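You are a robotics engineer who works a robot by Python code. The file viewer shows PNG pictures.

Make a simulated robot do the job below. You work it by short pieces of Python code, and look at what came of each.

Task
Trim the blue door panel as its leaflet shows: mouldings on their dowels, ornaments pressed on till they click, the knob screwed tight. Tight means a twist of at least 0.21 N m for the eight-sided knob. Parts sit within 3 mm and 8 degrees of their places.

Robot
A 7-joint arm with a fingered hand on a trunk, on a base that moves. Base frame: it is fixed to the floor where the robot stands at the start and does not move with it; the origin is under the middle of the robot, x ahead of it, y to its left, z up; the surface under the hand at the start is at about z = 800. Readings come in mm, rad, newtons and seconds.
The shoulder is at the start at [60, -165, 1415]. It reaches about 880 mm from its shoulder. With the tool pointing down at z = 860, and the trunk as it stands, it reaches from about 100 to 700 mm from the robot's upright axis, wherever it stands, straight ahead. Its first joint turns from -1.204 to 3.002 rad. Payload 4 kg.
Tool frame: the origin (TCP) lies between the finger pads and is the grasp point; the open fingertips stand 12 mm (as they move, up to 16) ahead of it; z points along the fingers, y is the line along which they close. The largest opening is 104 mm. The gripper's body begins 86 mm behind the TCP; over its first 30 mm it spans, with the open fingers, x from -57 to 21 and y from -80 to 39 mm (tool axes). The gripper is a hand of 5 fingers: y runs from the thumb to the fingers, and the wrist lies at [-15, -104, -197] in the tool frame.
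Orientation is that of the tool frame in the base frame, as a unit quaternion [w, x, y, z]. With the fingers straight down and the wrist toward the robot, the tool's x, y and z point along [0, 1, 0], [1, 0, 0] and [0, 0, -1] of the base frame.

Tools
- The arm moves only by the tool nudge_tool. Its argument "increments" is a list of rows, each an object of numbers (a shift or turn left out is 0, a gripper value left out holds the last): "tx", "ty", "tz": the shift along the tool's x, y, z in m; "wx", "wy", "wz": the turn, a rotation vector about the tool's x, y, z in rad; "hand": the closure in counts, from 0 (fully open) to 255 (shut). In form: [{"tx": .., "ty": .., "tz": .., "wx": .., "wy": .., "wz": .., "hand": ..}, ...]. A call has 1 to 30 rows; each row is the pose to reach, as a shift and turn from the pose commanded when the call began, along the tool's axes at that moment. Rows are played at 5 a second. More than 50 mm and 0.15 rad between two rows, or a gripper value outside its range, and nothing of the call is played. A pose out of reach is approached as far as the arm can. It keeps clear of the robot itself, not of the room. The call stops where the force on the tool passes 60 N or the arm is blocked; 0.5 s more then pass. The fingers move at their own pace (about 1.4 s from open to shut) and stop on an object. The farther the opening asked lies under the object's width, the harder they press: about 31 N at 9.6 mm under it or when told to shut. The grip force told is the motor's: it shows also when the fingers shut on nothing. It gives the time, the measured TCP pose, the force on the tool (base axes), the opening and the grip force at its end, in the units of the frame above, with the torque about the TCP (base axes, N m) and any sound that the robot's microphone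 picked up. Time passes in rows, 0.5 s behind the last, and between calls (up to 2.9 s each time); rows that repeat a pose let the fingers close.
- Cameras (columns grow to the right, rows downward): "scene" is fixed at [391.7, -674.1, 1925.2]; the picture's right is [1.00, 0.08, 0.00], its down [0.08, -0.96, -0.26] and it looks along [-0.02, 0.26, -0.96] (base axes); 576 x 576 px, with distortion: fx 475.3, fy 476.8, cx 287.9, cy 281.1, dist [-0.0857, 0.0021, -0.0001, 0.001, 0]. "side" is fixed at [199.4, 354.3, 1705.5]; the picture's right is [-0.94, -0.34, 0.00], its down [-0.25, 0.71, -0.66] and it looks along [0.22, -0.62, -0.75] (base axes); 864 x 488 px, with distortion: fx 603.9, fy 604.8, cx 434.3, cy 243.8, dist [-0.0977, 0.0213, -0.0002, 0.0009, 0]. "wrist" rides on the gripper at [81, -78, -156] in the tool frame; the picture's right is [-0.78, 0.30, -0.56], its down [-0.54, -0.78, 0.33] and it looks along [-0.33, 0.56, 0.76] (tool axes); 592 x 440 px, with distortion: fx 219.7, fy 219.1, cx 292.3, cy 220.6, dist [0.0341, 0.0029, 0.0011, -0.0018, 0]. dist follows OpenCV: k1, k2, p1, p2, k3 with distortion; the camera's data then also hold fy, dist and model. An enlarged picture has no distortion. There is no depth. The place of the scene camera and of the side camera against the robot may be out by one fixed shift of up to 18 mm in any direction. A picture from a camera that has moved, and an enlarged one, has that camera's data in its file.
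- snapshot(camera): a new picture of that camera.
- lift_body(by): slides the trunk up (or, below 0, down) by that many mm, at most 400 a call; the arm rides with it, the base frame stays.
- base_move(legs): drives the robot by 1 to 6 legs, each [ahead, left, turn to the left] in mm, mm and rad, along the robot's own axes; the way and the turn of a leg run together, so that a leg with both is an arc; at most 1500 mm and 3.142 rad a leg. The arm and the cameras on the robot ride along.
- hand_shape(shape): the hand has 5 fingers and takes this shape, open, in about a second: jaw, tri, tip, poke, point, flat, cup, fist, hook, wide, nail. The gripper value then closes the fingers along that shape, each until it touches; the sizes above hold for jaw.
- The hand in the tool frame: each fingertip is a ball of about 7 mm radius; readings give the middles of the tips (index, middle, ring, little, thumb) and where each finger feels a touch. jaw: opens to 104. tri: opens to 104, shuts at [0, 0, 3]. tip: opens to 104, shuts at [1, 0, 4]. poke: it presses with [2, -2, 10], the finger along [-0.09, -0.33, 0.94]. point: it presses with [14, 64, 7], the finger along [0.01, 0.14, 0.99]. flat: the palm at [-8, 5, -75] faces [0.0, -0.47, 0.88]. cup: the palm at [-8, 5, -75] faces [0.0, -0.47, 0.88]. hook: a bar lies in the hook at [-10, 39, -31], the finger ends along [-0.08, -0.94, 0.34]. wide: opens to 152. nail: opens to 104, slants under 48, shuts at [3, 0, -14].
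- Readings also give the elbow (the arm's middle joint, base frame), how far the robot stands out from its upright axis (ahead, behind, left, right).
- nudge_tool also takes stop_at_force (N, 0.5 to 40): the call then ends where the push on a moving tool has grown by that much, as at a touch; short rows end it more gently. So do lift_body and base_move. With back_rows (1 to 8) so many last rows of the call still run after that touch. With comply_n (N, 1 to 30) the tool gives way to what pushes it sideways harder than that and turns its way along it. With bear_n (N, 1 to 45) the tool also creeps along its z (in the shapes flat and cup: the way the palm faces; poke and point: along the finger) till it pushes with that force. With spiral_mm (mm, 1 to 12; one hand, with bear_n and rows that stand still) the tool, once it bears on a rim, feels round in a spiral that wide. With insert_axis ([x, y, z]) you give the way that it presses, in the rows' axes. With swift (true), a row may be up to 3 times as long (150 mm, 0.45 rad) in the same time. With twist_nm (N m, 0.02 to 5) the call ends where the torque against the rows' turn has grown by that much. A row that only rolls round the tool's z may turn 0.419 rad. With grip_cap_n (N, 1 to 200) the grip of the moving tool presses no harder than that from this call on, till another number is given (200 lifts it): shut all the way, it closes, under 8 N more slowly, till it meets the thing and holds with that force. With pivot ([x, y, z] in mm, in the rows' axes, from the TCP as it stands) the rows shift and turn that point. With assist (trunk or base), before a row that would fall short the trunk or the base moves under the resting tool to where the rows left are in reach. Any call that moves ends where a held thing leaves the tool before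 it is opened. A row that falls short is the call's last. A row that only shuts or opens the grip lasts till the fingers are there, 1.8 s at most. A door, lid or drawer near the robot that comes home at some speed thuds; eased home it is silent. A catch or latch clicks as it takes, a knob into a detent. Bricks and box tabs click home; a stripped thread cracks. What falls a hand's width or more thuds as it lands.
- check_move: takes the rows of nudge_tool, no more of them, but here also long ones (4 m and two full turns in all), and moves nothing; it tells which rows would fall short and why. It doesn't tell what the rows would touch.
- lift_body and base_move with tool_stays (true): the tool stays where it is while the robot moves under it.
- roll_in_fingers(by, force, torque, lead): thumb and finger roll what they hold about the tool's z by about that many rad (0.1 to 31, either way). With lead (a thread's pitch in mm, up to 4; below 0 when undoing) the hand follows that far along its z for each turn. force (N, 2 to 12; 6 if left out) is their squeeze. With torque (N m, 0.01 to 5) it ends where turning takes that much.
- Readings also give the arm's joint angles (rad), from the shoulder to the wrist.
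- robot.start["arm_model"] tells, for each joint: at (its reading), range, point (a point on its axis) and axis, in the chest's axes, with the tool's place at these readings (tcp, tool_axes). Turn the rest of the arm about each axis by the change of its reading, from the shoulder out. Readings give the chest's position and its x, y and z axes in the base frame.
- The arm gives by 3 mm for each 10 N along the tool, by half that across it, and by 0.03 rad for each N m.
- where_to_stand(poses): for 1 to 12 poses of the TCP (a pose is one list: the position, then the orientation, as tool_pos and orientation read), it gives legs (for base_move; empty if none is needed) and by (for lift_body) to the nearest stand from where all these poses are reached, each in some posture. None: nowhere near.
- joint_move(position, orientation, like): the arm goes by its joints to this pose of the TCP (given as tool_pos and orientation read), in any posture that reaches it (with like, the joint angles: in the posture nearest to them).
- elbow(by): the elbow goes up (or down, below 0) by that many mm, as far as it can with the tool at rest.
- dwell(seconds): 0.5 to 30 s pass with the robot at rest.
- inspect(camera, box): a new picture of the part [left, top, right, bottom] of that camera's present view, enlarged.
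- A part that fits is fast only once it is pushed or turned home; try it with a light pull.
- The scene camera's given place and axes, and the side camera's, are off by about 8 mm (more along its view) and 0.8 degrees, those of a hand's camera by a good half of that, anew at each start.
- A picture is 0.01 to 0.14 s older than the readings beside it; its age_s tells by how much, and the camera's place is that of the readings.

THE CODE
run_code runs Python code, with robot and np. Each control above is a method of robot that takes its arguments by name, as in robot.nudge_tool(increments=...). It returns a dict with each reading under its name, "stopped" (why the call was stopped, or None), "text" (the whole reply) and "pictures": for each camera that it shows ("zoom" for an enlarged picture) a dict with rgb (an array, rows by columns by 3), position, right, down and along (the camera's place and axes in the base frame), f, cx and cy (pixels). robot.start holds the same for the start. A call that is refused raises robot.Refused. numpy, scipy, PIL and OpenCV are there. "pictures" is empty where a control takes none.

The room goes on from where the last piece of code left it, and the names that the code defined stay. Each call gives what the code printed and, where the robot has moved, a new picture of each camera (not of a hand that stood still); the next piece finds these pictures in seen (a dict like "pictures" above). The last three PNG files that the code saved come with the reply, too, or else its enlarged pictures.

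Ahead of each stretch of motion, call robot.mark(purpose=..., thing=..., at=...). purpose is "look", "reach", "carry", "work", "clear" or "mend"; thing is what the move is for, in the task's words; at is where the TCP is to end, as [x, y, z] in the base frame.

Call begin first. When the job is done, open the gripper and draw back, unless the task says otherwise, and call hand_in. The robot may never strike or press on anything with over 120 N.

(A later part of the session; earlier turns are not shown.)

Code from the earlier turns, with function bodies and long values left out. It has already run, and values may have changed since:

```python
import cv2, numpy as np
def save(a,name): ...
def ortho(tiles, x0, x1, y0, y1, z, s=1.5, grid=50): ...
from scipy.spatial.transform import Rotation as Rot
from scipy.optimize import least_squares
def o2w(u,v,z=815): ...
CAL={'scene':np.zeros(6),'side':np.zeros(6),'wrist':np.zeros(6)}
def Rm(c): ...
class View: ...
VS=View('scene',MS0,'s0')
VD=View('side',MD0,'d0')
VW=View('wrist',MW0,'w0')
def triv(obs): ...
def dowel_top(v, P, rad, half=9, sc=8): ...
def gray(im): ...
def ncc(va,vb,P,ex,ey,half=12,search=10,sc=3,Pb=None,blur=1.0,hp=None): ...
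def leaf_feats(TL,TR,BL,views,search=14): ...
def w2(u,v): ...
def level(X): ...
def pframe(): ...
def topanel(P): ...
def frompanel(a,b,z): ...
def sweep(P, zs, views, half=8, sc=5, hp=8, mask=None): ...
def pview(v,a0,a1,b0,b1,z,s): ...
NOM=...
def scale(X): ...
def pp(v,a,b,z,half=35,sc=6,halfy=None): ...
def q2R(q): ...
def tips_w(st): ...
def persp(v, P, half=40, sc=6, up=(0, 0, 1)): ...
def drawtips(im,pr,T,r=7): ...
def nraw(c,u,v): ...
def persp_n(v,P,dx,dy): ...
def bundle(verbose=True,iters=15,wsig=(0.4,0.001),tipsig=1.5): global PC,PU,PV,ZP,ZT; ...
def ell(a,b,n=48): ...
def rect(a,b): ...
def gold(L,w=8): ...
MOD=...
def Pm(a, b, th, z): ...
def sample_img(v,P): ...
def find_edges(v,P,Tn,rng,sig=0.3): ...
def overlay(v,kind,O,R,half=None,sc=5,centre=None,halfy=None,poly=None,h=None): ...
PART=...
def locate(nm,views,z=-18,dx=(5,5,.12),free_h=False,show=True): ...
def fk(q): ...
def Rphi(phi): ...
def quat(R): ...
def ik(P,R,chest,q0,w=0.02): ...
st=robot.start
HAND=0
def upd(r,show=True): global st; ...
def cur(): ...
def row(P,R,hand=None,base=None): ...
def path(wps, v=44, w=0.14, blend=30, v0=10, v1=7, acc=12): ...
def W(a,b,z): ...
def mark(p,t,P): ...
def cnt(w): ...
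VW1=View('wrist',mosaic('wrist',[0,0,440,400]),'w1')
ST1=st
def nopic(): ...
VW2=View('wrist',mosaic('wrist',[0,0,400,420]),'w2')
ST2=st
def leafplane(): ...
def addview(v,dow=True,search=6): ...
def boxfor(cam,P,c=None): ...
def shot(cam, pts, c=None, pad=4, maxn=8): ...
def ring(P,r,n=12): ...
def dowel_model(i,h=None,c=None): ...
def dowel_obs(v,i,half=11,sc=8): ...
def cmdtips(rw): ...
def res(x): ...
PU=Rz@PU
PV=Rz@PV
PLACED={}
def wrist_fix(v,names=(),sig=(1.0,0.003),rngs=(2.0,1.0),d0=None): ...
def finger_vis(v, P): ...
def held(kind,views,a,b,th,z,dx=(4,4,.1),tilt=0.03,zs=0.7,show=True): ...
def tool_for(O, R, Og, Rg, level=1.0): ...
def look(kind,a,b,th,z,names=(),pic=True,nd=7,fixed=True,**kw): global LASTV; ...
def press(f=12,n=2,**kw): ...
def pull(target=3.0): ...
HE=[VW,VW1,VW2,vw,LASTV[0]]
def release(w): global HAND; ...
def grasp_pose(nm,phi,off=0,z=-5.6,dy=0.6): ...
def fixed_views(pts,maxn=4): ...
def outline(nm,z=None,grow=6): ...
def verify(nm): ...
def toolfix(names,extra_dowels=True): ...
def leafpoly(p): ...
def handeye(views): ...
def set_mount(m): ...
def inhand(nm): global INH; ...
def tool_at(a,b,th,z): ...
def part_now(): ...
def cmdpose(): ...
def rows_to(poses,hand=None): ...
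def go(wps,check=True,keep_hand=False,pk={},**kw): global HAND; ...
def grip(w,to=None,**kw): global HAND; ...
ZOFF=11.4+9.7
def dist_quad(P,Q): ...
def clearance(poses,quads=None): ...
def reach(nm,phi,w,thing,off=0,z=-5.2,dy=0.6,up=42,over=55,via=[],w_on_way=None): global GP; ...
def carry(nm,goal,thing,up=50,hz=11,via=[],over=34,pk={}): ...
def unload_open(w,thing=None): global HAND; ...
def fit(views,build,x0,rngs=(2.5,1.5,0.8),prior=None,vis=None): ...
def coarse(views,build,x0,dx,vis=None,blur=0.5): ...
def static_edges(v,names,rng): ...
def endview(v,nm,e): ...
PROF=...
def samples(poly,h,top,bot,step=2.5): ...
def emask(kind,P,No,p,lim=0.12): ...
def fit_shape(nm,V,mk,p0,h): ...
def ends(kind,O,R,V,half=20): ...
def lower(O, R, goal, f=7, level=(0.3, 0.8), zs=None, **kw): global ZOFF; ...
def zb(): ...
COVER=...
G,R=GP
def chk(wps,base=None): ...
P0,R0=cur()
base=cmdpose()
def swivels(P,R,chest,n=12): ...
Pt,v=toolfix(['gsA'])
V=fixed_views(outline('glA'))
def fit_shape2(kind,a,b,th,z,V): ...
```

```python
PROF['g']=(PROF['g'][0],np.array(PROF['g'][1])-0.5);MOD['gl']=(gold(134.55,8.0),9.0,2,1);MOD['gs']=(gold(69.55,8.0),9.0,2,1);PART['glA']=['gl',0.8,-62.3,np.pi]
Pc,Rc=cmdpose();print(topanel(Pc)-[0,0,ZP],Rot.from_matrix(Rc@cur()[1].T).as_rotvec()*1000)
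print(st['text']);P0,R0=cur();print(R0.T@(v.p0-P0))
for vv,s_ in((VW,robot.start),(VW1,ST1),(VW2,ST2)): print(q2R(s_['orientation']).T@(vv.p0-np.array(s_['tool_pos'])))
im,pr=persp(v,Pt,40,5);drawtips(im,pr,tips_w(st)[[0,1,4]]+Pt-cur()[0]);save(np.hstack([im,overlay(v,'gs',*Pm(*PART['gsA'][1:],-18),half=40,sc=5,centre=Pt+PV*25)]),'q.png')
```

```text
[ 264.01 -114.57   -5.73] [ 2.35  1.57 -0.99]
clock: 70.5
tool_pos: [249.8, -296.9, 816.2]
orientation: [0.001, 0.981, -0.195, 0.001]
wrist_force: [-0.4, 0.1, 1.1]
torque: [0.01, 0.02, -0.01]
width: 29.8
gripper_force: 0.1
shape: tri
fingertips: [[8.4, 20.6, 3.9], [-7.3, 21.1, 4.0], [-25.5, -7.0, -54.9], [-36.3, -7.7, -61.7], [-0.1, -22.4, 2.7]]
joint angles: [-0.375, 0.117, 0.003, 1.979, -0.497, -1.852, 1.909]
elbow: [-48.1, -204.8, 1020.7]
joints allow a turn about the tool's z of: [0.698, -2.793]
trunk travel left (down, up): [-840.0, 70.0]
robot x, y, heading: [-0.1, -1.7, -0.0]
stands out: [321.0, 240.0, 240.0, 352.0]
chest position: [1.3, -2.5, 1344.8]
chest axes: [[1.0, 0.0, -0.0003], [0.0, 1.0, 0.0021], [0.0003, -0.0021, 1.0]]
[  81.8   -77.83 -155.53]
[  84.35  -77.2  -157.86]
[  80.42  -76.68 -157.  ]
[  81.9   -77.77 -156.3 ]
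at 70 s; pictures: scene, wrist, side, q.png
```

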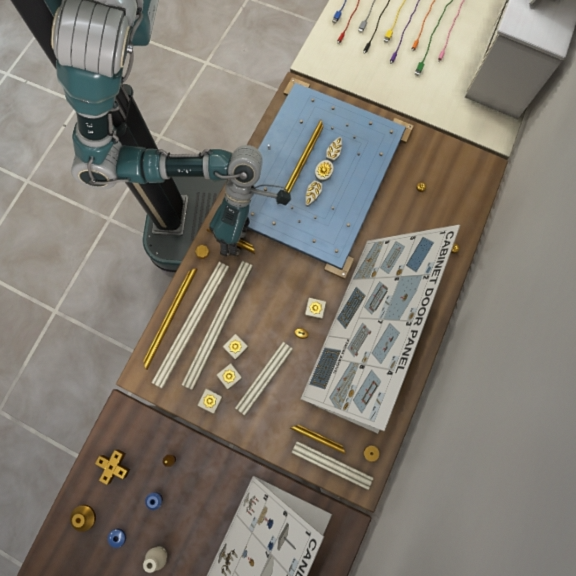

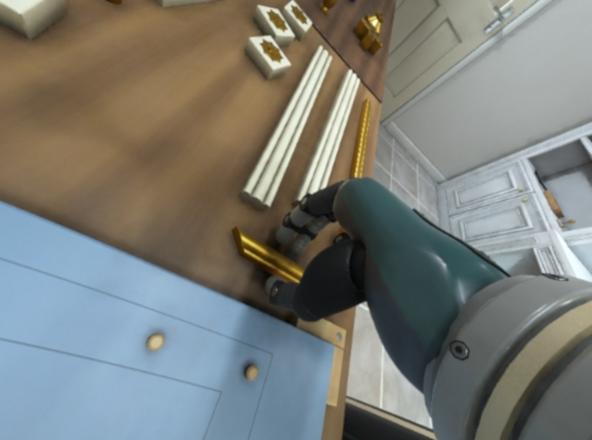

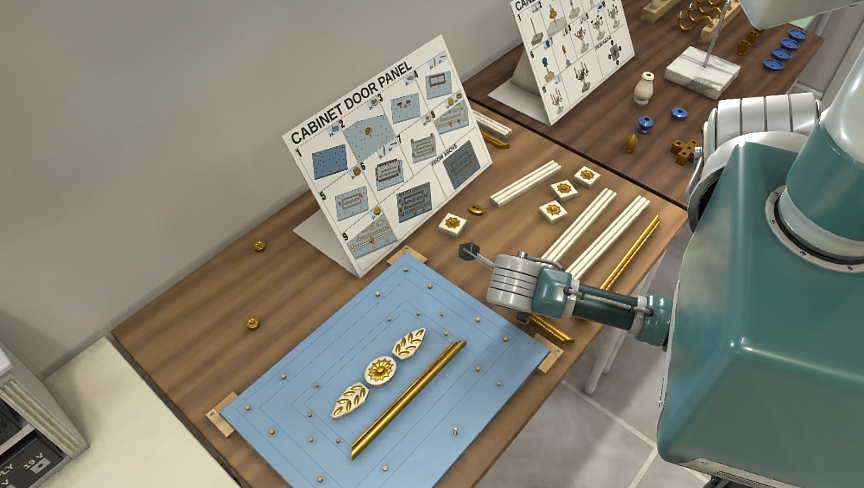

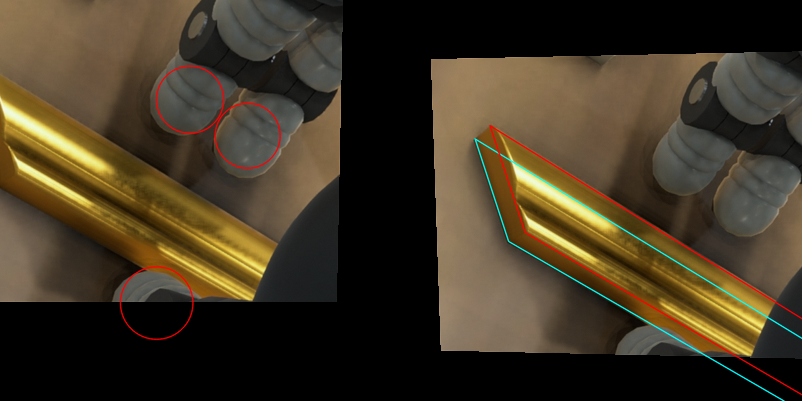

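```python
OFFC=np.array([81.3,-77.7,-156.3]);_RC=np.stack([q2R(s_['orientation']).T@vv.R0 for vv,s_ in((VW,robot.start),(VW1,ST1),(VW2,ST2))]).mean(0);U_,_,V_=np.linalg.svd(_RC);RCAM=U_@V_
def tool_of(v):
    p1,R1=v.pose();Rn=R1@Rot.from_rotvec(CAL['wrist'][3:]).as_matrix().T;pn=p1-Rn@CAL['wrist'][:3];Rt=Rn@RCAM.T;return pn-Rt@OFFC,Rt
def toolfix(names):
    c=robot.snapshot(camera='wrist')['pictures']['wrist'];v0=View('wrist',[c]);t=v0.tiles()[0];P0,R0=cur()
    pts=[outline(n,grow=3) for n in names];pts=[p[finger_vis(v0,p)&(np.linalg.norm(p-P0,axis=1)<220)] for p in pts]
    Pd=np.array([W(*NOM[i],3) for i in range(27) if i not in COVER]).reshape(-1,3);Pd=Pd[finger_vis(v0,Pd)&(np.linalg.norm(Pd-t['position'],axis=1)<260)] if len(Pd) else Pd
    v=shot('wrist',np.vstack(pts+[ring(p,7,4) for p in Pd[:6]]+[tips_w(st)[[0,1,4]]]),c,maxn=14);Pn=tool_of(v)[0];wrist_fix(v,names,sig=(1.5,0.002),rngs=(3,2,1));HE.append(v)
    Pt=tool_of(v)[0];Pc=cmdpose()[0];print('tcp by camera',topanel(Pt)-[0,0,ZP],'cam reading',topanel(Pn)-[0,0,ZP],'commanded',topanel(Pc)-[0,0,ZP]);return Pt,v
def shift(d,hand=None):
    Pc,Rc=cmdpose();return upd(robot.nudge_tool(increments=[row(Pc+d,Rc,hand,(Pc,Rc))]))
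locate('gsA',[VS,VD,VW],dx=(1,1,.02))
shift(-PU*2.5+[0,0,-1.5])
Pt,v=toolfix(['gsA','wlA','wlB','b2'])
Tt=Pt+np.array(st['fingertips'])[[0,1,4]]@tool_of(v)[1].T
im,pr=persp(v,Pt,35,6);drawtips(im,pr,Tt);save(im,'q.png')
```

```text
gsA [ 262.09 -134.69] -91.67 h 9.0 ([68, 94, 47], 0.12) [0.04 0.12]
t71 uvz(262.6 -115.2 -4.0) phi -91.6 tilt(0.1 0.1) F[-0.3, 0.1, 0.2] T[0.0, -0.02, -0.01] w29.8 g0.0 | joints allow a turn about the tool's z of: [0.698, -2.793]
wrist fix: dowels [7, 8] edges 243 med 0.26 [ 0.91  0.14  1.09 -0.84 -1.3  -0.29]
tcp by camera [ 263.77 -116.14   -5.84] cam reading [ 263.24 -115.09   -5.31] commanded [ 261.64 -114.51   -7.48]
at 71 s; pictures: scene, wrist, side, q.png
```

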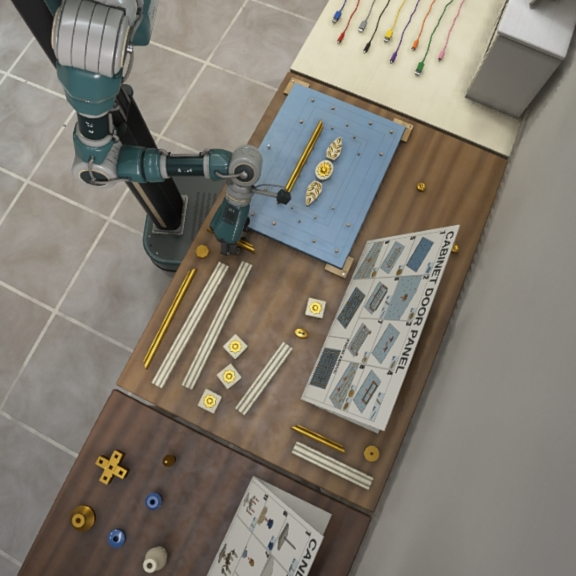

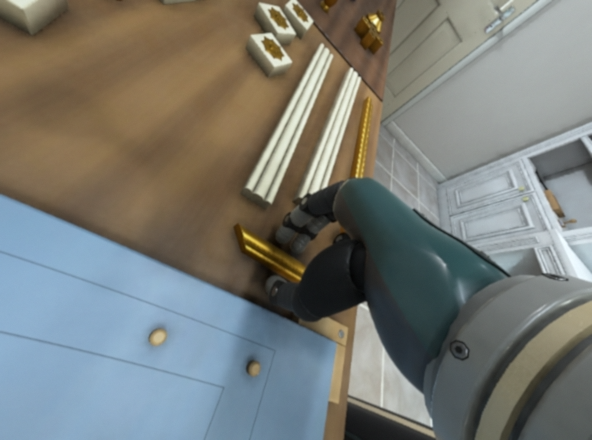

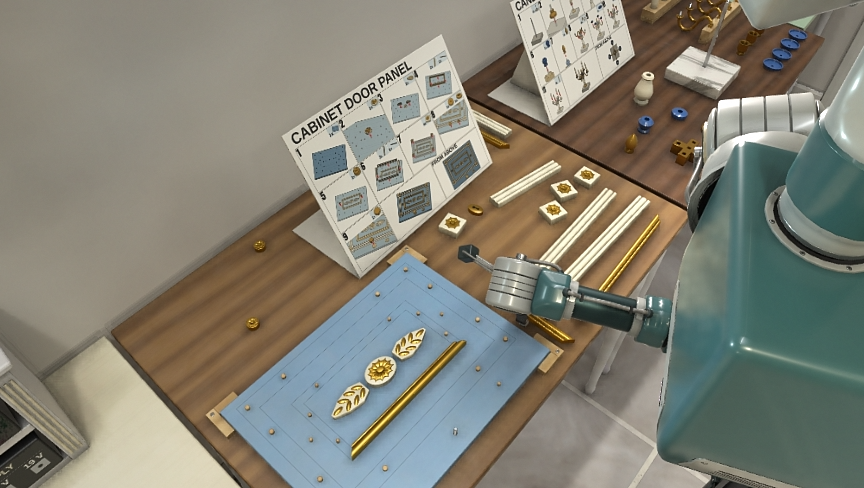

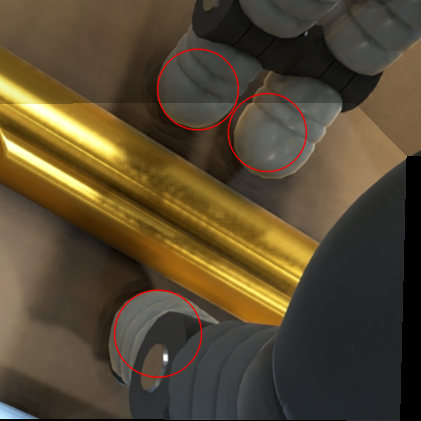

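```python
def lower(O,R,goal,f=7,level=(0.3,0.8),zs=None,**kw):
    global ZOFF
    a,b,th=goal;z0=O[2]-ZP;P0=tool_of(LASTV[0])[0];base=Pc,Rc=cmdpose();Og,Rg=Pm(a,b,th,0)
    w=Rg.T@Rot.from_matrix(Rg@R.T).as_rotvec();w[:2]*=level;D=Rot.from_rotvec(Rg@w).as_matrix()
    zs=zs or [max(min(z0,10.5),z0-2),9.5,8.5,7.5,6,4.5,3,1.5,0,-1.5,-2.5]
    rows=[row(Pc+(Og+[0,0,z]+D@(P0-O)-P0),D@Rc,None,base) for z in zs];ZOFF=P0[2]-O[2]
    r=upd(robot.nudge_tool(increments=rows,stop_at_force=f,**kw));print('   part bottom at %.1f'%zb());return r
def zb():
    v=View('wrist',[robot.snapshot(camera='wrist')['pictures']['wrist']]);return 0.7*tool_of(v)[0][2]+0.3*cur()[0][2]-ZOFF-ZP
def inhand(nm,Pt=None):
    global INH
    P0,R0=cur();P0=P0 if Pt is None else Pt;O,R=Pm(*PART[nm][1:],-18);INH=(R0.T@(O-P0),R0.T@R);print('in hand',INH[0])
def part_now():
    v=View('wrist',[robot.snapshot(camera='wrist')['pictures']['wrist']]);P0,R0=tool_of(v);O=P0+R0@INH[0];R=R0@INH[1];a,b,z=topanel(O);return a,b,np.arctan2(R[:,0]@PV,R[:,0]@PU),z-ZP
grip(4,to=None)
assert st['gripper_force']>8
inhand('gsA',Pt-PU*1.0)
carry('gsA',(-127,0,np.pi/2),'short gold moulding',up=62,over=42,via=[(W(80,-50,62),Rphi(0))])
O,R=look('gs',*part_now(),names=['glA','leafA'],dx=(4,4,.06),tilt=0.02)
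```

```text
t72 uvz(262.5 -115.2 -4.2) phi -91.6 tilt(0.1 0.1) F[-0.5, -0.4, 1.1] T[0.01, -0.01, 0.0] w12.4 g29.9 | mean force: [0.09, -0.22, 0.21] ; touch: [[7.8, 7.9, 2.8], [-8.6, 6.8, 4.2], -, -, [0.4, -9.3, 3.0]] ; joints allow a turn about the tool's z of: [0.698, -2.793]
in hand [-18.58  -0.19  12.12]
leaflet clearance (205, 14, 1)
CHECK: would fall short: row 26, 27, 28 (row 26: joint 6, 7 at its end (1 is at the shoulder); short by 6.0 mm and 3.072 rad; another posture of the arm reaches the last pose; with assist the robot looks for a place from which the rows are in reach)
fingertips at the last pose, as now bent (base frame): [[476.0, 48.0, 838.0], [492.0, 41.0, 838.0], [501.0, 19.0, 899.0], [511.0, 14.0, 905.0], [474.0, 22.0, 839.0]]
Traceback (most recent call last):
  File "code56", line 19, in <module>
    carry('gsA',(-127,0,np.pi/2),'short gold moulding',up=62,over=42,via=[(W(80,-50,62),Rphi(0))])
    ~~~~~^^^^^^^^^^^^^^^^^^^^^^^^^^^^^^^^^^^^^^^^^^^^^^^^^^^^^^^^^^^^^^^^^^^^^^^^^^^^^^^^^^^^^^^^^
  File "code43", line 5, in carry
    return go(wps,keep_hand=True,pk={'blend':25,**pk})
  File "code36", line 18, in go
    if 'every row is in reach' not in c['text']: print('CHECK:',c['text']);raise RuntimeError('check')
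                                                                           ^^^^^^^^^^^^^^^^^^^^^^^^^^^
RuntimeError: check
at 72 s; pictures: scene, wrist, side
```

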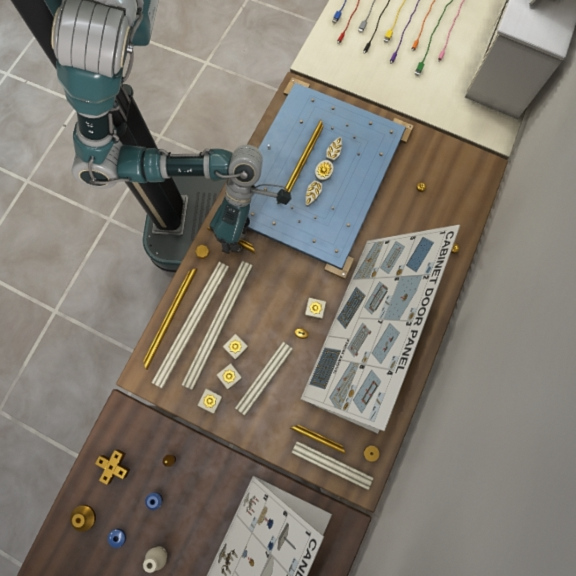

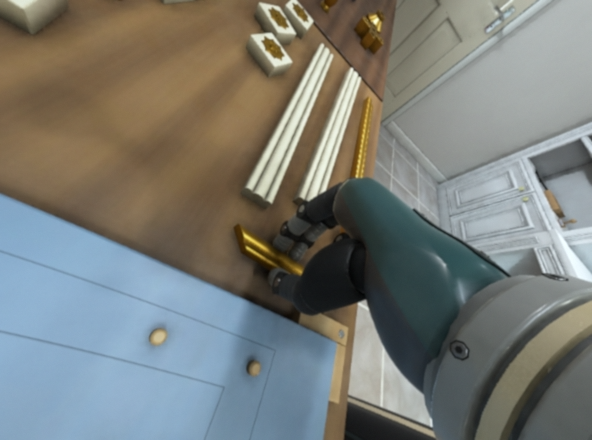

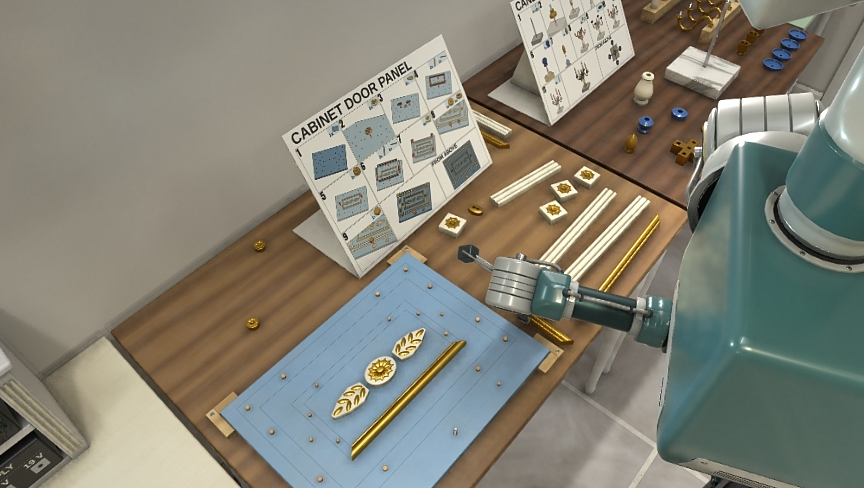

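```python
def unwrap(rows):
    prev=np.zeros(3)
    for r in rows:
        d=np.array([r['wx'],r['wy'],r['wz']])
        if np.linalg.norm(d-prev)>np.pi: d=d*(1-2*np.pi/np.linalg.norm(d))
        r['wx'],r['wy'],r['wz']=map(float,d);prev=d
    return rows
def go(wps,check=True,keep_hand=False,pk={},**kw):
    global HAND
    ps=path(wps,**{'v1':4,**pk})
    if len(ps)>30 and len(ps)<34: ps=path(wps,**{'v1':6,'v':49,'w':0.148,'acc':16,**pk})
    while ps:
        base=cmdpose();rows=unwrap([row(P,R,None if keep_hand else h,base) for P,R,h in ps[:30]])
        try: c=robot.check_move(increments=rows)
        except robot.Refused as e:
            print('refused',e);rows=[r for r in rows if abs(r['wz'])<3.1];c=robot.check_move(increments=rows)
        part,ps=ps[:len(rows)],ps[len(rows):]
        if check and 'every row is in reach' not in c['text']: print('CHECK:',c['text']);raise RuntimeError('check')
        r=upd(robot.nudge_tool(increments=rows,**kw))
        if not keep_hand: HAND=part[-1][2]
        if r['stopped']: break
    return r
carry('gsA',(-127,0,np.pi/2),'short gold moulding',up=62,over=42,via=[(W(80,-50,62),Rphi(0))])
O,R=look('gs',*part_now(),names=['glA','leafA'],dx=(4,4,.06),tilt=0.02)
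```

```text
leaflet clearance (205, 14, 1)
t78 uvz(-128.2 -19.4 22.8) phi 90.2 tilt(-0.2 -0.3) F[0.3, 0.2, -0.7] T[-0.04, -0.01, 0.0] w9.3 g18.4 | touch: [[9.0, 8.2, 3.3], [-7.4, 6.5, 4.5], -, -, [0.3, -9.4, 3.6]] ; joints allow a turn about the tool's z of: [1.92, -2.618]
wrist fix: dowels [5, 10, 11] edges 76 med 0.95 [ 0.89  1.18 -0.11 18.52 -2.08  0.93]
held uv [-126.12   -1.53] th 86.83 z 10.84 tilt [-1.86  0.34] ([36, 35, 34], 0.09) sd [0.31 0.14 0.32 0.41 0.82 0.46]
at 78 s; pictures: scene, wrist, side, q.png
```

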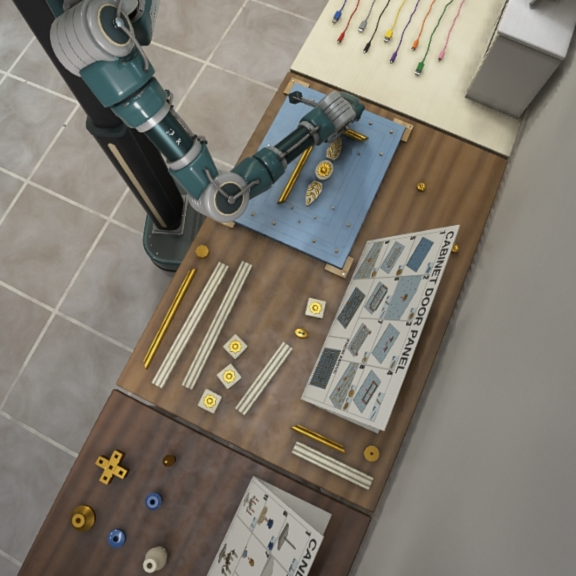

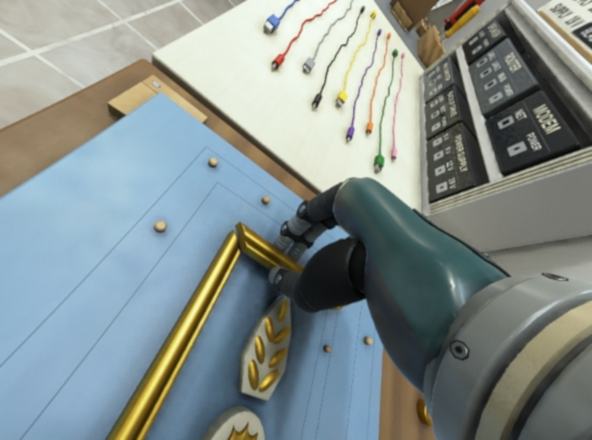

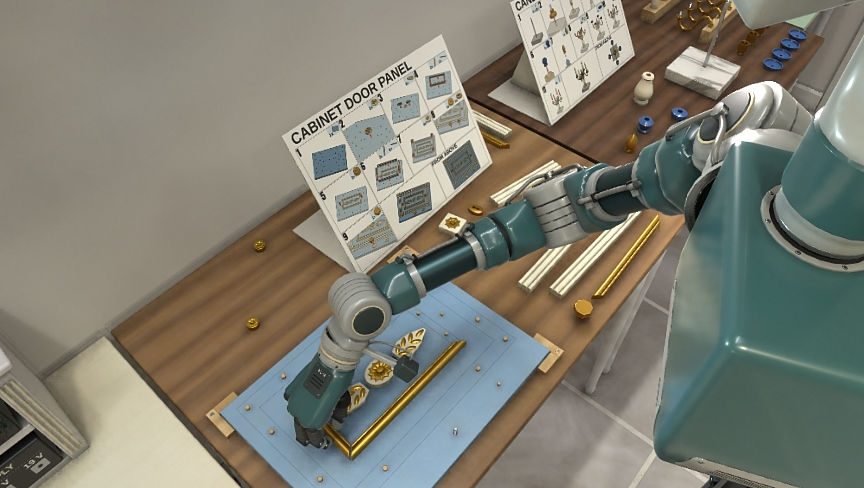

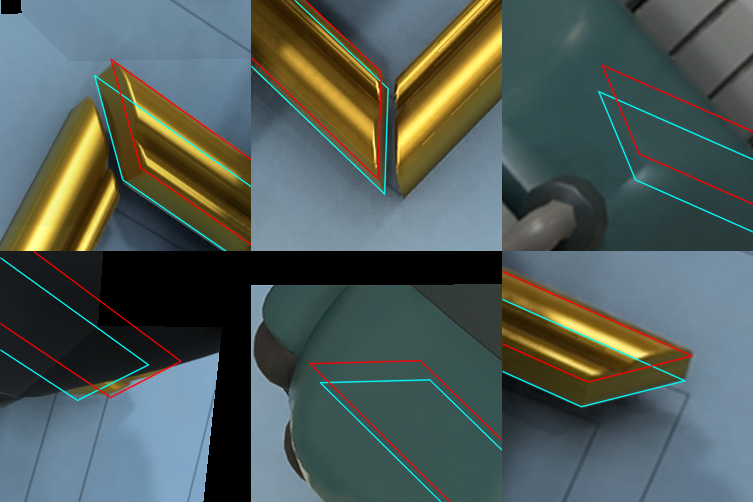

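```python
vw=LASTV[0];d_=vw.d.copy();vw.d=np.zeros(6)
print([(i,o[2].round(2),round(o[3],2)) for i,o in[(i,dowel_obs(vw,i)) for i in range(27) if i not in COVER] if o])
ims=[]
for i in(5,10,11):
    M,C=dowel_model(i);im,pr=persp(vw,C,12,10)
    for j in range(3): cv2.polylines(im,[np.round(pr(M[24*j:24*j+24])[0]*16).astype(np.int32)],True,(255,0,0),1,cv2.LINE_AA,4)
    ims.append(im[:240,:240])
a=overlay(vw,'leaf',*Pm(*PART['leafA'][1:],0),half=45,sc=4)[:360,:360];b=overlay(vw,'gl',*Pm(*PART['glA'][1:],0),half=45,sc=4,centre=W(-100,-62,5))[:360,:360]
save(np.vstack([np.hstack(ims),np.hstack([a,b])]),'q.png')
x,_=held('gs',LASTV[1:],-127,-1,np.radians(88),11,dx=(3,3,.06),tilt=0.02)
```

```text
[(5, array([-0.39,  3.1 ]), np.float64(0.93)), (10, array([-0.26,  2.85]), np.float64(0.91)), (11, array([-0.62,  2.9 ]), np.float64(0.92))]
held uv [-125.92   -1.23] th 86.78 z 10.62 tilt [-1.86 -0.52] ([35, 35], 0.1) sd [0.33 0.3  0.34 0.46 0.98 0.63]
at 78 s; pictures: q.png
```

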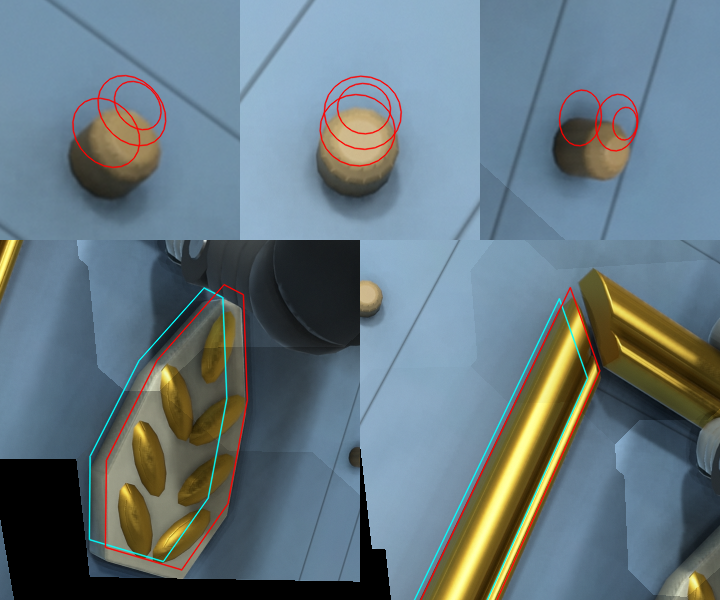

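```python
_wf=wrist_fix
def wrist_fix(v,names=(),sig=(2.0,0.002),rngs=(2.0,1.0),d0=None):
    import io,contextlib
    with contextlib.redirect_stdout(io.StringIO()):
        if any(dowel_obs(v,i) for i in range(27) if i not in COVER): _wf(v,(),(3,0.0005),(2,),np.zeros(6));rngs=(1.5,1.0)
    _wf(v,names,(2.0,0.002),rngs,np.zeros(6))
vw.d=np.zeros(6);wrist_fix(vw,['glA','leafA'])
print([(i,o[2].round(2),round(o[3],2)) for i,o in[(i,dowel_obs(vw,i)) for i in range(27) if i not in COVER] if o])
x,(O,R)=held('gs',LASTV,-126,-1.2,np.radians(87),10.7,dx=(2,2,.03),tilt=0.02)
print('tool by cam',topanel(tool_of(vw)[0])-[0,0,ZP],'cmd',topanel(cmdpose()[0])-[0,0,ZP])
ends('gs',O,R,LASTV,half=16)
```

```text
wrist fix: dowels [5, 10, 11] edges 75 med 0.27 [-0.08 -2.55  0.23  2.59  1.42 -0.83]
[(5, array([-0.09,  0.02]), np.float64(0.92)), (10, array([ 0.06, -0.05]), np.float64(0.91)), (11, array([-0.14, -0.06]), np.float64(0.93))]
held uv [-126.14   -1.8 ] th 86.78 z 10.88 tilt [-2.26  0.64] ([36, 36, 34], 0.12) sd [0.28 0.17 0.28 0.35 0.84 0.43]
tool by cam [-129.9   -20.27   22.62] cmd [-127.1   -18.62   22.97]
at 78 s; pictures: scene, wrist, side, q.png
```

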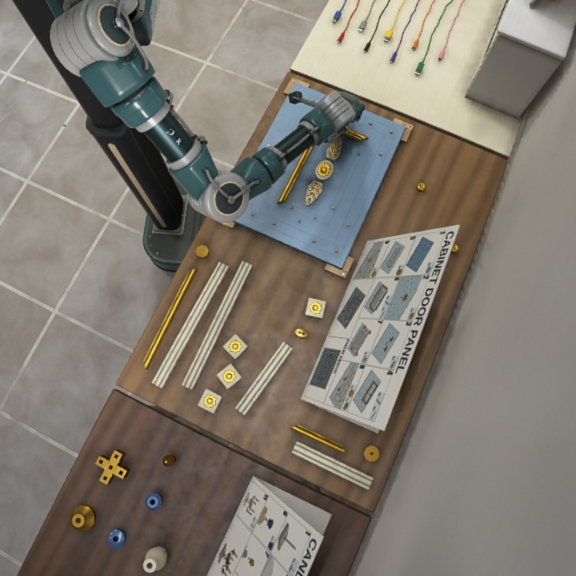

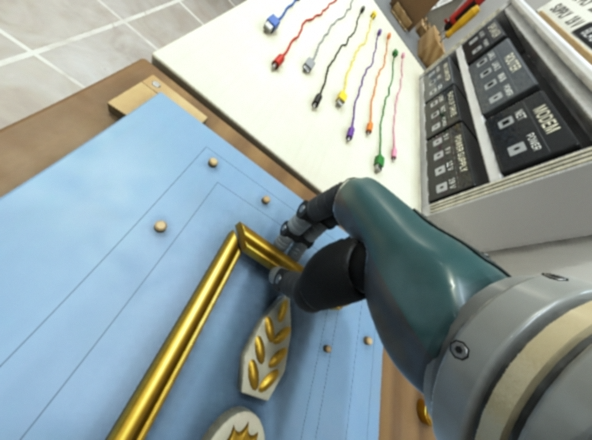

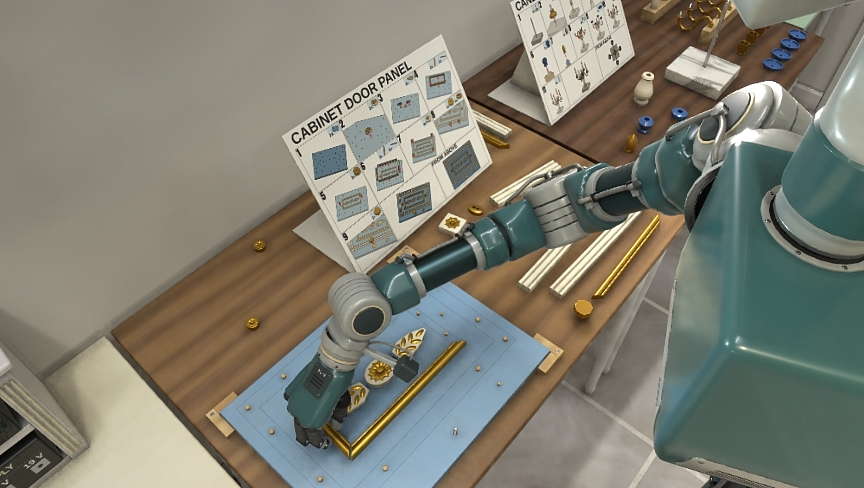

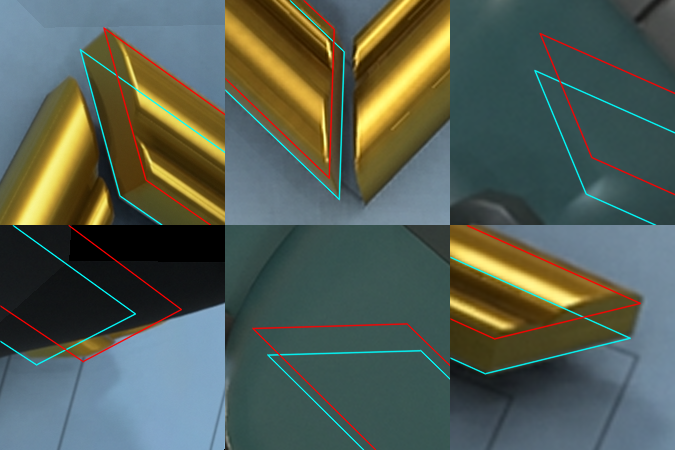

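```python
mark('work','short gold moulding',tool_at(-127,0,np.pi/2,0)[0])
lower(O,R,(-127.1,-0.2,np.pi/2),level=(0.1,0.5),zs=[10.8,10.3,9.5,8.5,7.5,6,4.5,3,1.5,0,-1.5,-2.5])
if zb()<2.5:
    press(10,n=2);COVER|={13,14}
    O,R=look('gs',-127,0,np.pi/2,0.3,names=['glA','leafA'],zs=1.5,dx=(2,2,.02),pic=False)
```

```text
t81 uvz(-126.4 -18.5 15.2) phi 93.4 tilt(-0.4 0.3) F[-1.1, -0.4, 1.2] T[-0.02, -0.03, -0.04] w9.8 g20.3 | touch: [[9.3, 7.3, 3.9], [-8.8, 6.3, 2.5], -, -, [0.3, -8.9, 2.9]] ; joints allow a turn about the tool's z of: [1.92, -2.618] ; stopped in row 12: the force on the tool changed by as much as was asked; the commanded pose now lies on the row's line, as far along as the tool got
   part bottom at 3.2
at 81 s; pictures: scene, wrist, side
```

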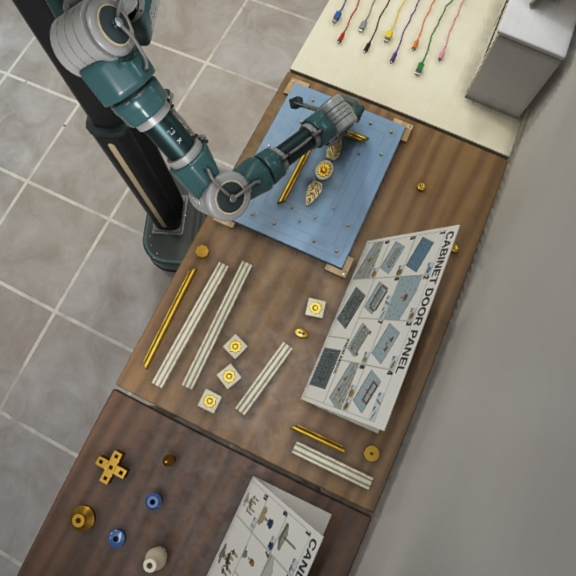

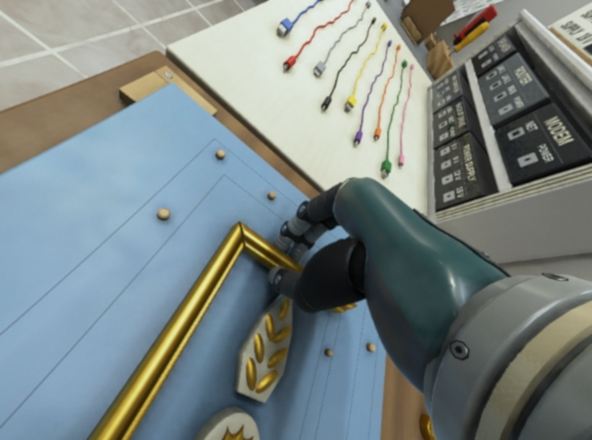

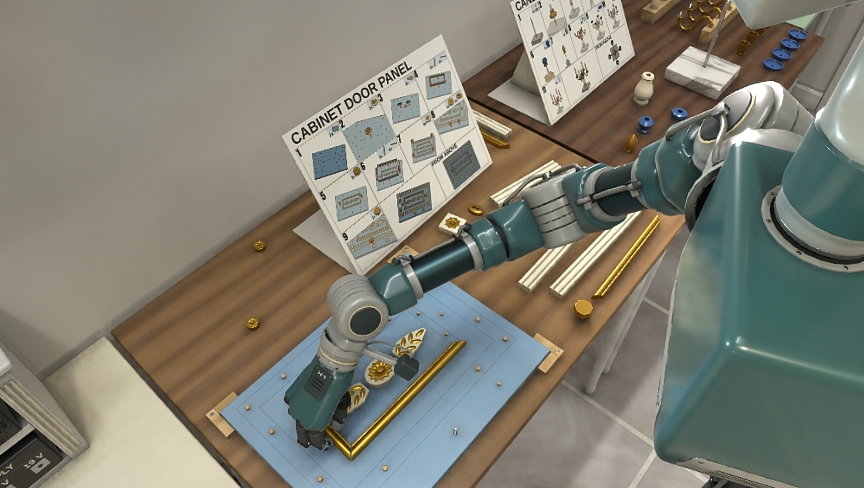

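```python
COVER|={13,14}
O,R=look('gs',-127,0,np.pi/2,3,names=['glA','leafA'],zs=2.5,dx=(2,2,.03),tilt=0.06,pic=False)
ends('gs',O,R,LASTV,half=16);print(topanel(tool_of(LASTV[0])[0])-[0,0,ZP])
```

```text
wrist fix: dowels [1, 5, 10, 11] edges 82 med 0.35 [-1.02 -1.81  0.73  1.19  2.69 -0.87]
held uv [-125.94    1.02] th 87.85 z 5.22 tilt [ 0.44 -4.21] ([36, 23, 52], 0.14) sd [0.27 0.2  0.3  0.35 0.87 0.46]
[-129.28  -18.69   14.64]
at 81 s; pictures: q.png
```

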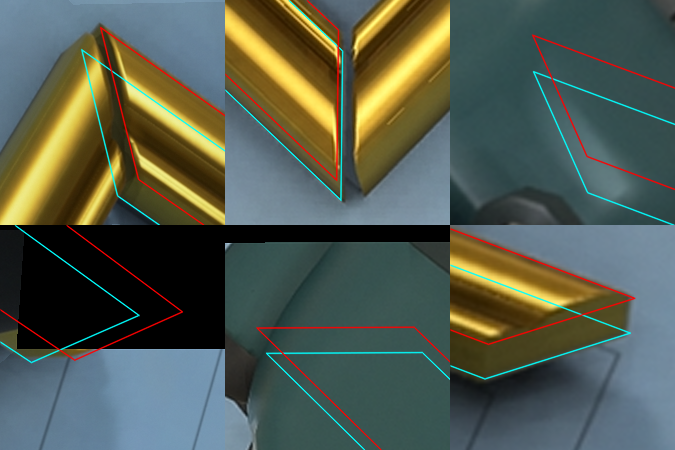

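```python
mark('work','short gold moulding',tool_at(-127,0,np.pi/2,0)[0])
lower(O,R,(-127.2,0.3,np.radians(90.3)),level=(0,0.1),zs=[6.8,6.8,5.5,4,2.5,1,0,-1,-2],f=8)
O,R=look('gs',-127,0,np.pi/2,1.5,names=['glA','leafA'],zs=2.5,dx=(2,2,.04),tilt=0.06,pic=False)
ends('gs',O,R,LASTV,half=16);print(topanel(tool_of(LASTV[0])[0])-[0,0,ZP])
```

```text
t83 uvz(-127.7 -17.6 11.9) phi 95.5 tilt(-0.4 -0.2) F[0.4, -0.1, 7.3] T[-0.04, 0.02, -0.06] w9.8 g19.5 | touch: [[9.5, 7.4, 3.5], [-8.4, 5.9, 3.4], -, -, [-0.7, -9.7, 3.9]] ; joints allow a turn about the tool's z of: [2.094, -2.443]
   part bottom at 2.2
wrist fix: dowels [5, 10, 11] edges 81 med 0.31 [-1.44 -0.79  0.16  0.63  1.15 -0.93]
held uv [-126.56    0.37] th 90.25 z 1.34 tilt [-1.14 -0.48] ([37, 23, 38], 0.09) sd [0.24 0.19 0.27 0.34 0.84 0.43]
[-129.6   -19.05   11.01]
at 83 s; pictures: scene, wrist, side, q.png
```

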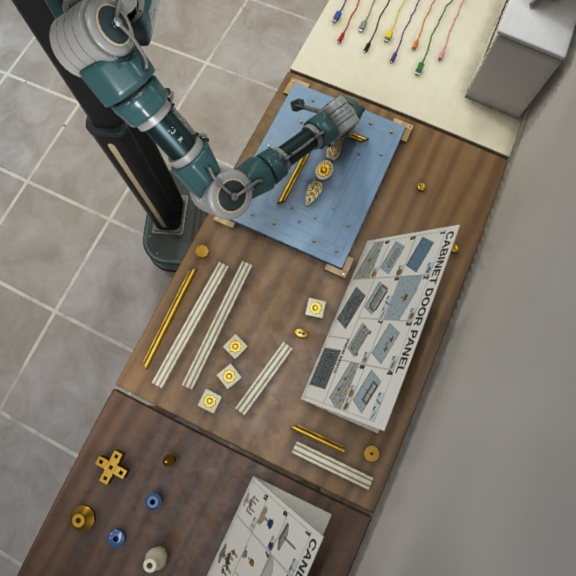

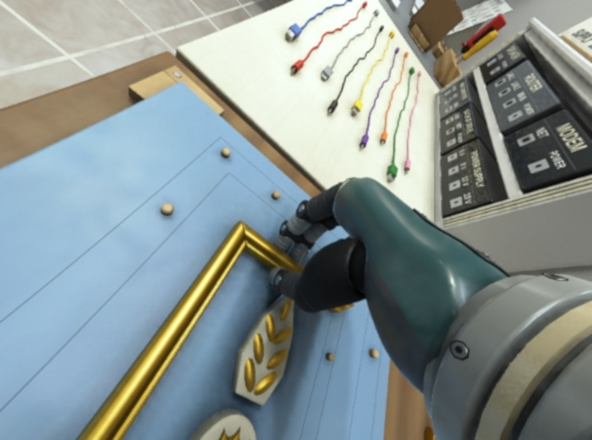

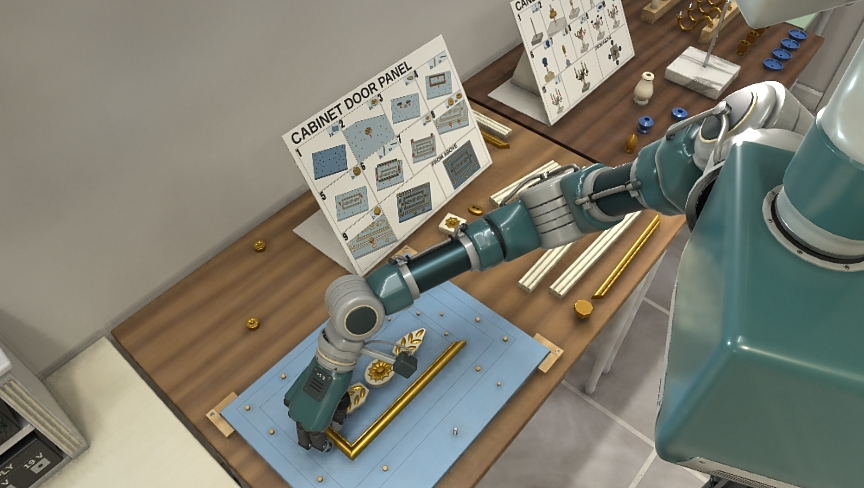

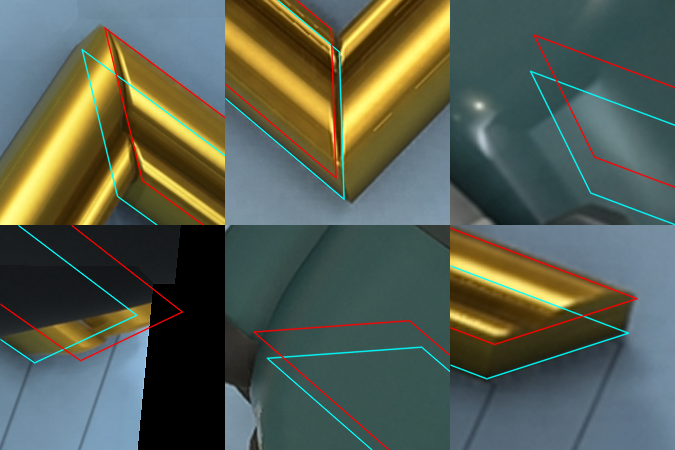

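```python
def unload_open(w,thing=None):
    global HAND
    if thing: mark('clear',thing,cur()[0]+[0,0,35])
    F=st['wrist_force'][2];d=max(0,F-2)*0.48;e=d+(1.5 if F>1 else 0)
    rows=([dict(tz=-d/1000)] if d>0.8 else [])+[dict(tz=-e/1000,hand=cnt(w)),dict(tz=-(e+.5)/1000,hand=cnt(w))]
    r=upd(robot.nudge_tool(increments=rows),False);HAND=cnt(w);print('open',st['width'],st['wrist_force'],[l for l in r['text'].split('\n') if 'heard' in l or 'touch' in l])
PART['gsA']=['gs',-126.6,0.2,np.pi/2];PLACED['gsA']=1
unload_open(27,'short gold moulding')
reach('glB',1.4,28,'long gold moulding',z=-5.3,up=40,over=60,via=[(W(230,-70,55),Rphi(35))])
Pt,v=toolfix(['glB','wlB','knob']);print('want',topanel(GP[0])-[0,0,ZP])
V=verify('gsA');ends('gs',*Pm(*PART['gsA'][1:],0),V,half=16)
```

```text
open 21.1 [1.2, 0.3, -0.2] []
leaflet clearance (204, 6, 3)
t90 uvz(502.8 -183.1 -5.0) phi 1.4 tilt(-0.0 0.2) F[0.0, 0.1, -0.3] T[0.01, 0.01, 0.01] w27.9 g0.2 | joints allow a turn about the tool's z of: [0.698, -3.491]
wrist fix: dowels [] edges 132 med 0.75 [-1.17  0.01  3.62  5.12  5.47 -2.44]
tcp by camera [ 500.94 -180.58   -7.29] cam reading [ 500.3  -183.45   -4.67] commanded [ 502.39 -181.4    -5.14]
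want [ 502.16 -181.54   -5.3 ]
held uv [-126.81    0.01] th 90.33 z 0.73 tilt [-0.47  0.2 ] ([68, 92], 0.15) sd [0.06 0.14 0.07 0.15 0.63 0.16]
at 90 s; pictures: scene, wrist, side, q.png
```

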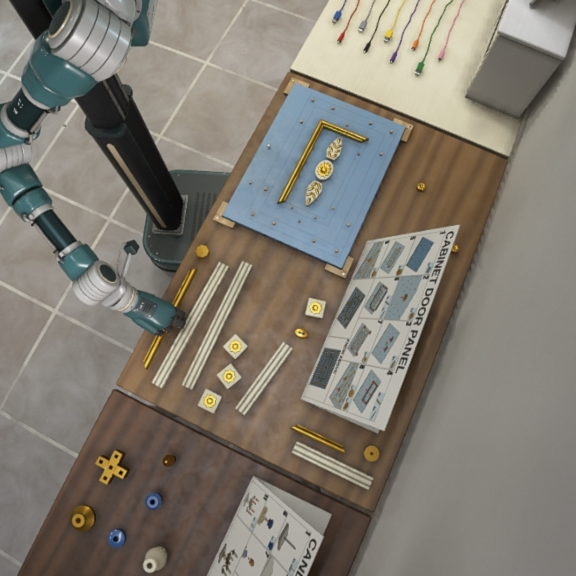

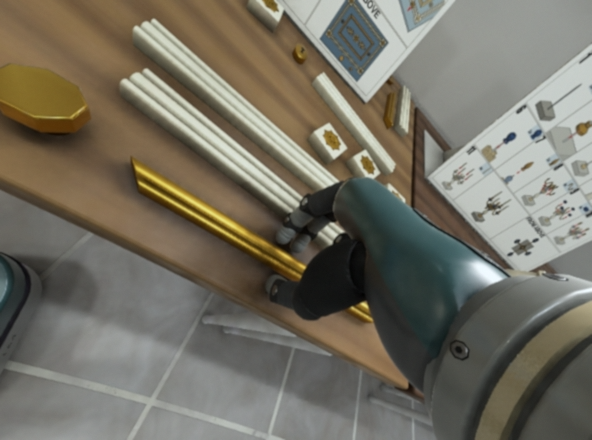

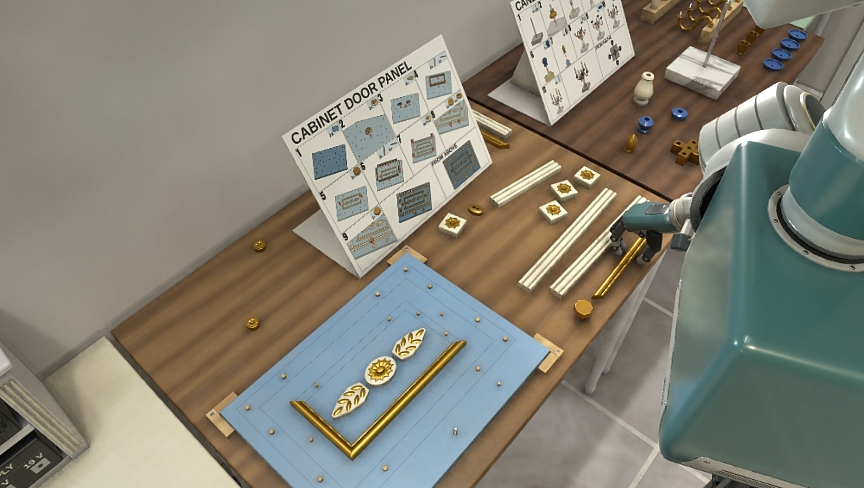

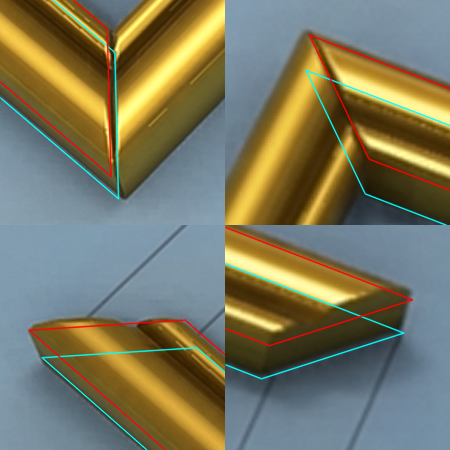

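```python
grip(4)
assert st['gripper_force']>8
inhand('glB',cmdpose()[0])
carry('glB',(0,62,0),'long gold moulding',up=60,over=38,hz=14)
O,R=look('gl',*part_now(),names=['gsA','leafA','ros'],dx=(5,5,.06),tilt=0.02,pic=False);ends('gl',O,R,LASTV,half=16)
```

```text
t91 uvz(502.9 -183.2 -5.1) phi 1.4 tilt(-0.0 0.2) F[0.2, 0.2, 0.3] T[-0.01, 0.04, 0.0] w11.2 g27.7 | mean force: [0.1, -0.17, 0.05] ; touch: [[8.7, 8.6, 5.5], [-7.7, 7.7, 4.1], -, -, [0.4, -7.9, 3.5]] ; joints allow a turn about the tool's z of: [0.698, -3.491]
in hand [ 0.26 -0.78 12.86]
leaflet clearance (134, 13, 1)
t96 uvz(-2.1 61.4 26.3) phi 0.3 tilt(0.0 -0.2) F[-0.6, 0.7, 0.0] T[0.02, -0.01, -0.02] w10.0 g19.5 | touch: [[9.3, 8.8, 3.4], [-8.8, 7.7, 5.0], -, -, [0.3, -7.8, 3.6]] ; joints allow a turn about the tool's z of: [1.222, -4.014]
wrist fix: dowels [0, 1, 4, 16, 18] edges 143 med 0.28 [-1.35  0.56 -0.26  1.73  1.81  0.56]
held uv [-1.25 60.94] th -0.45 z 12.74 tilt [-3.12  1.78] ([71, 63, 57], 0.11) sd [0.16 0.11 0.05 0.29 0.77 0.13]
at 96 s; pictures: scene, wrist, side, q.png
```

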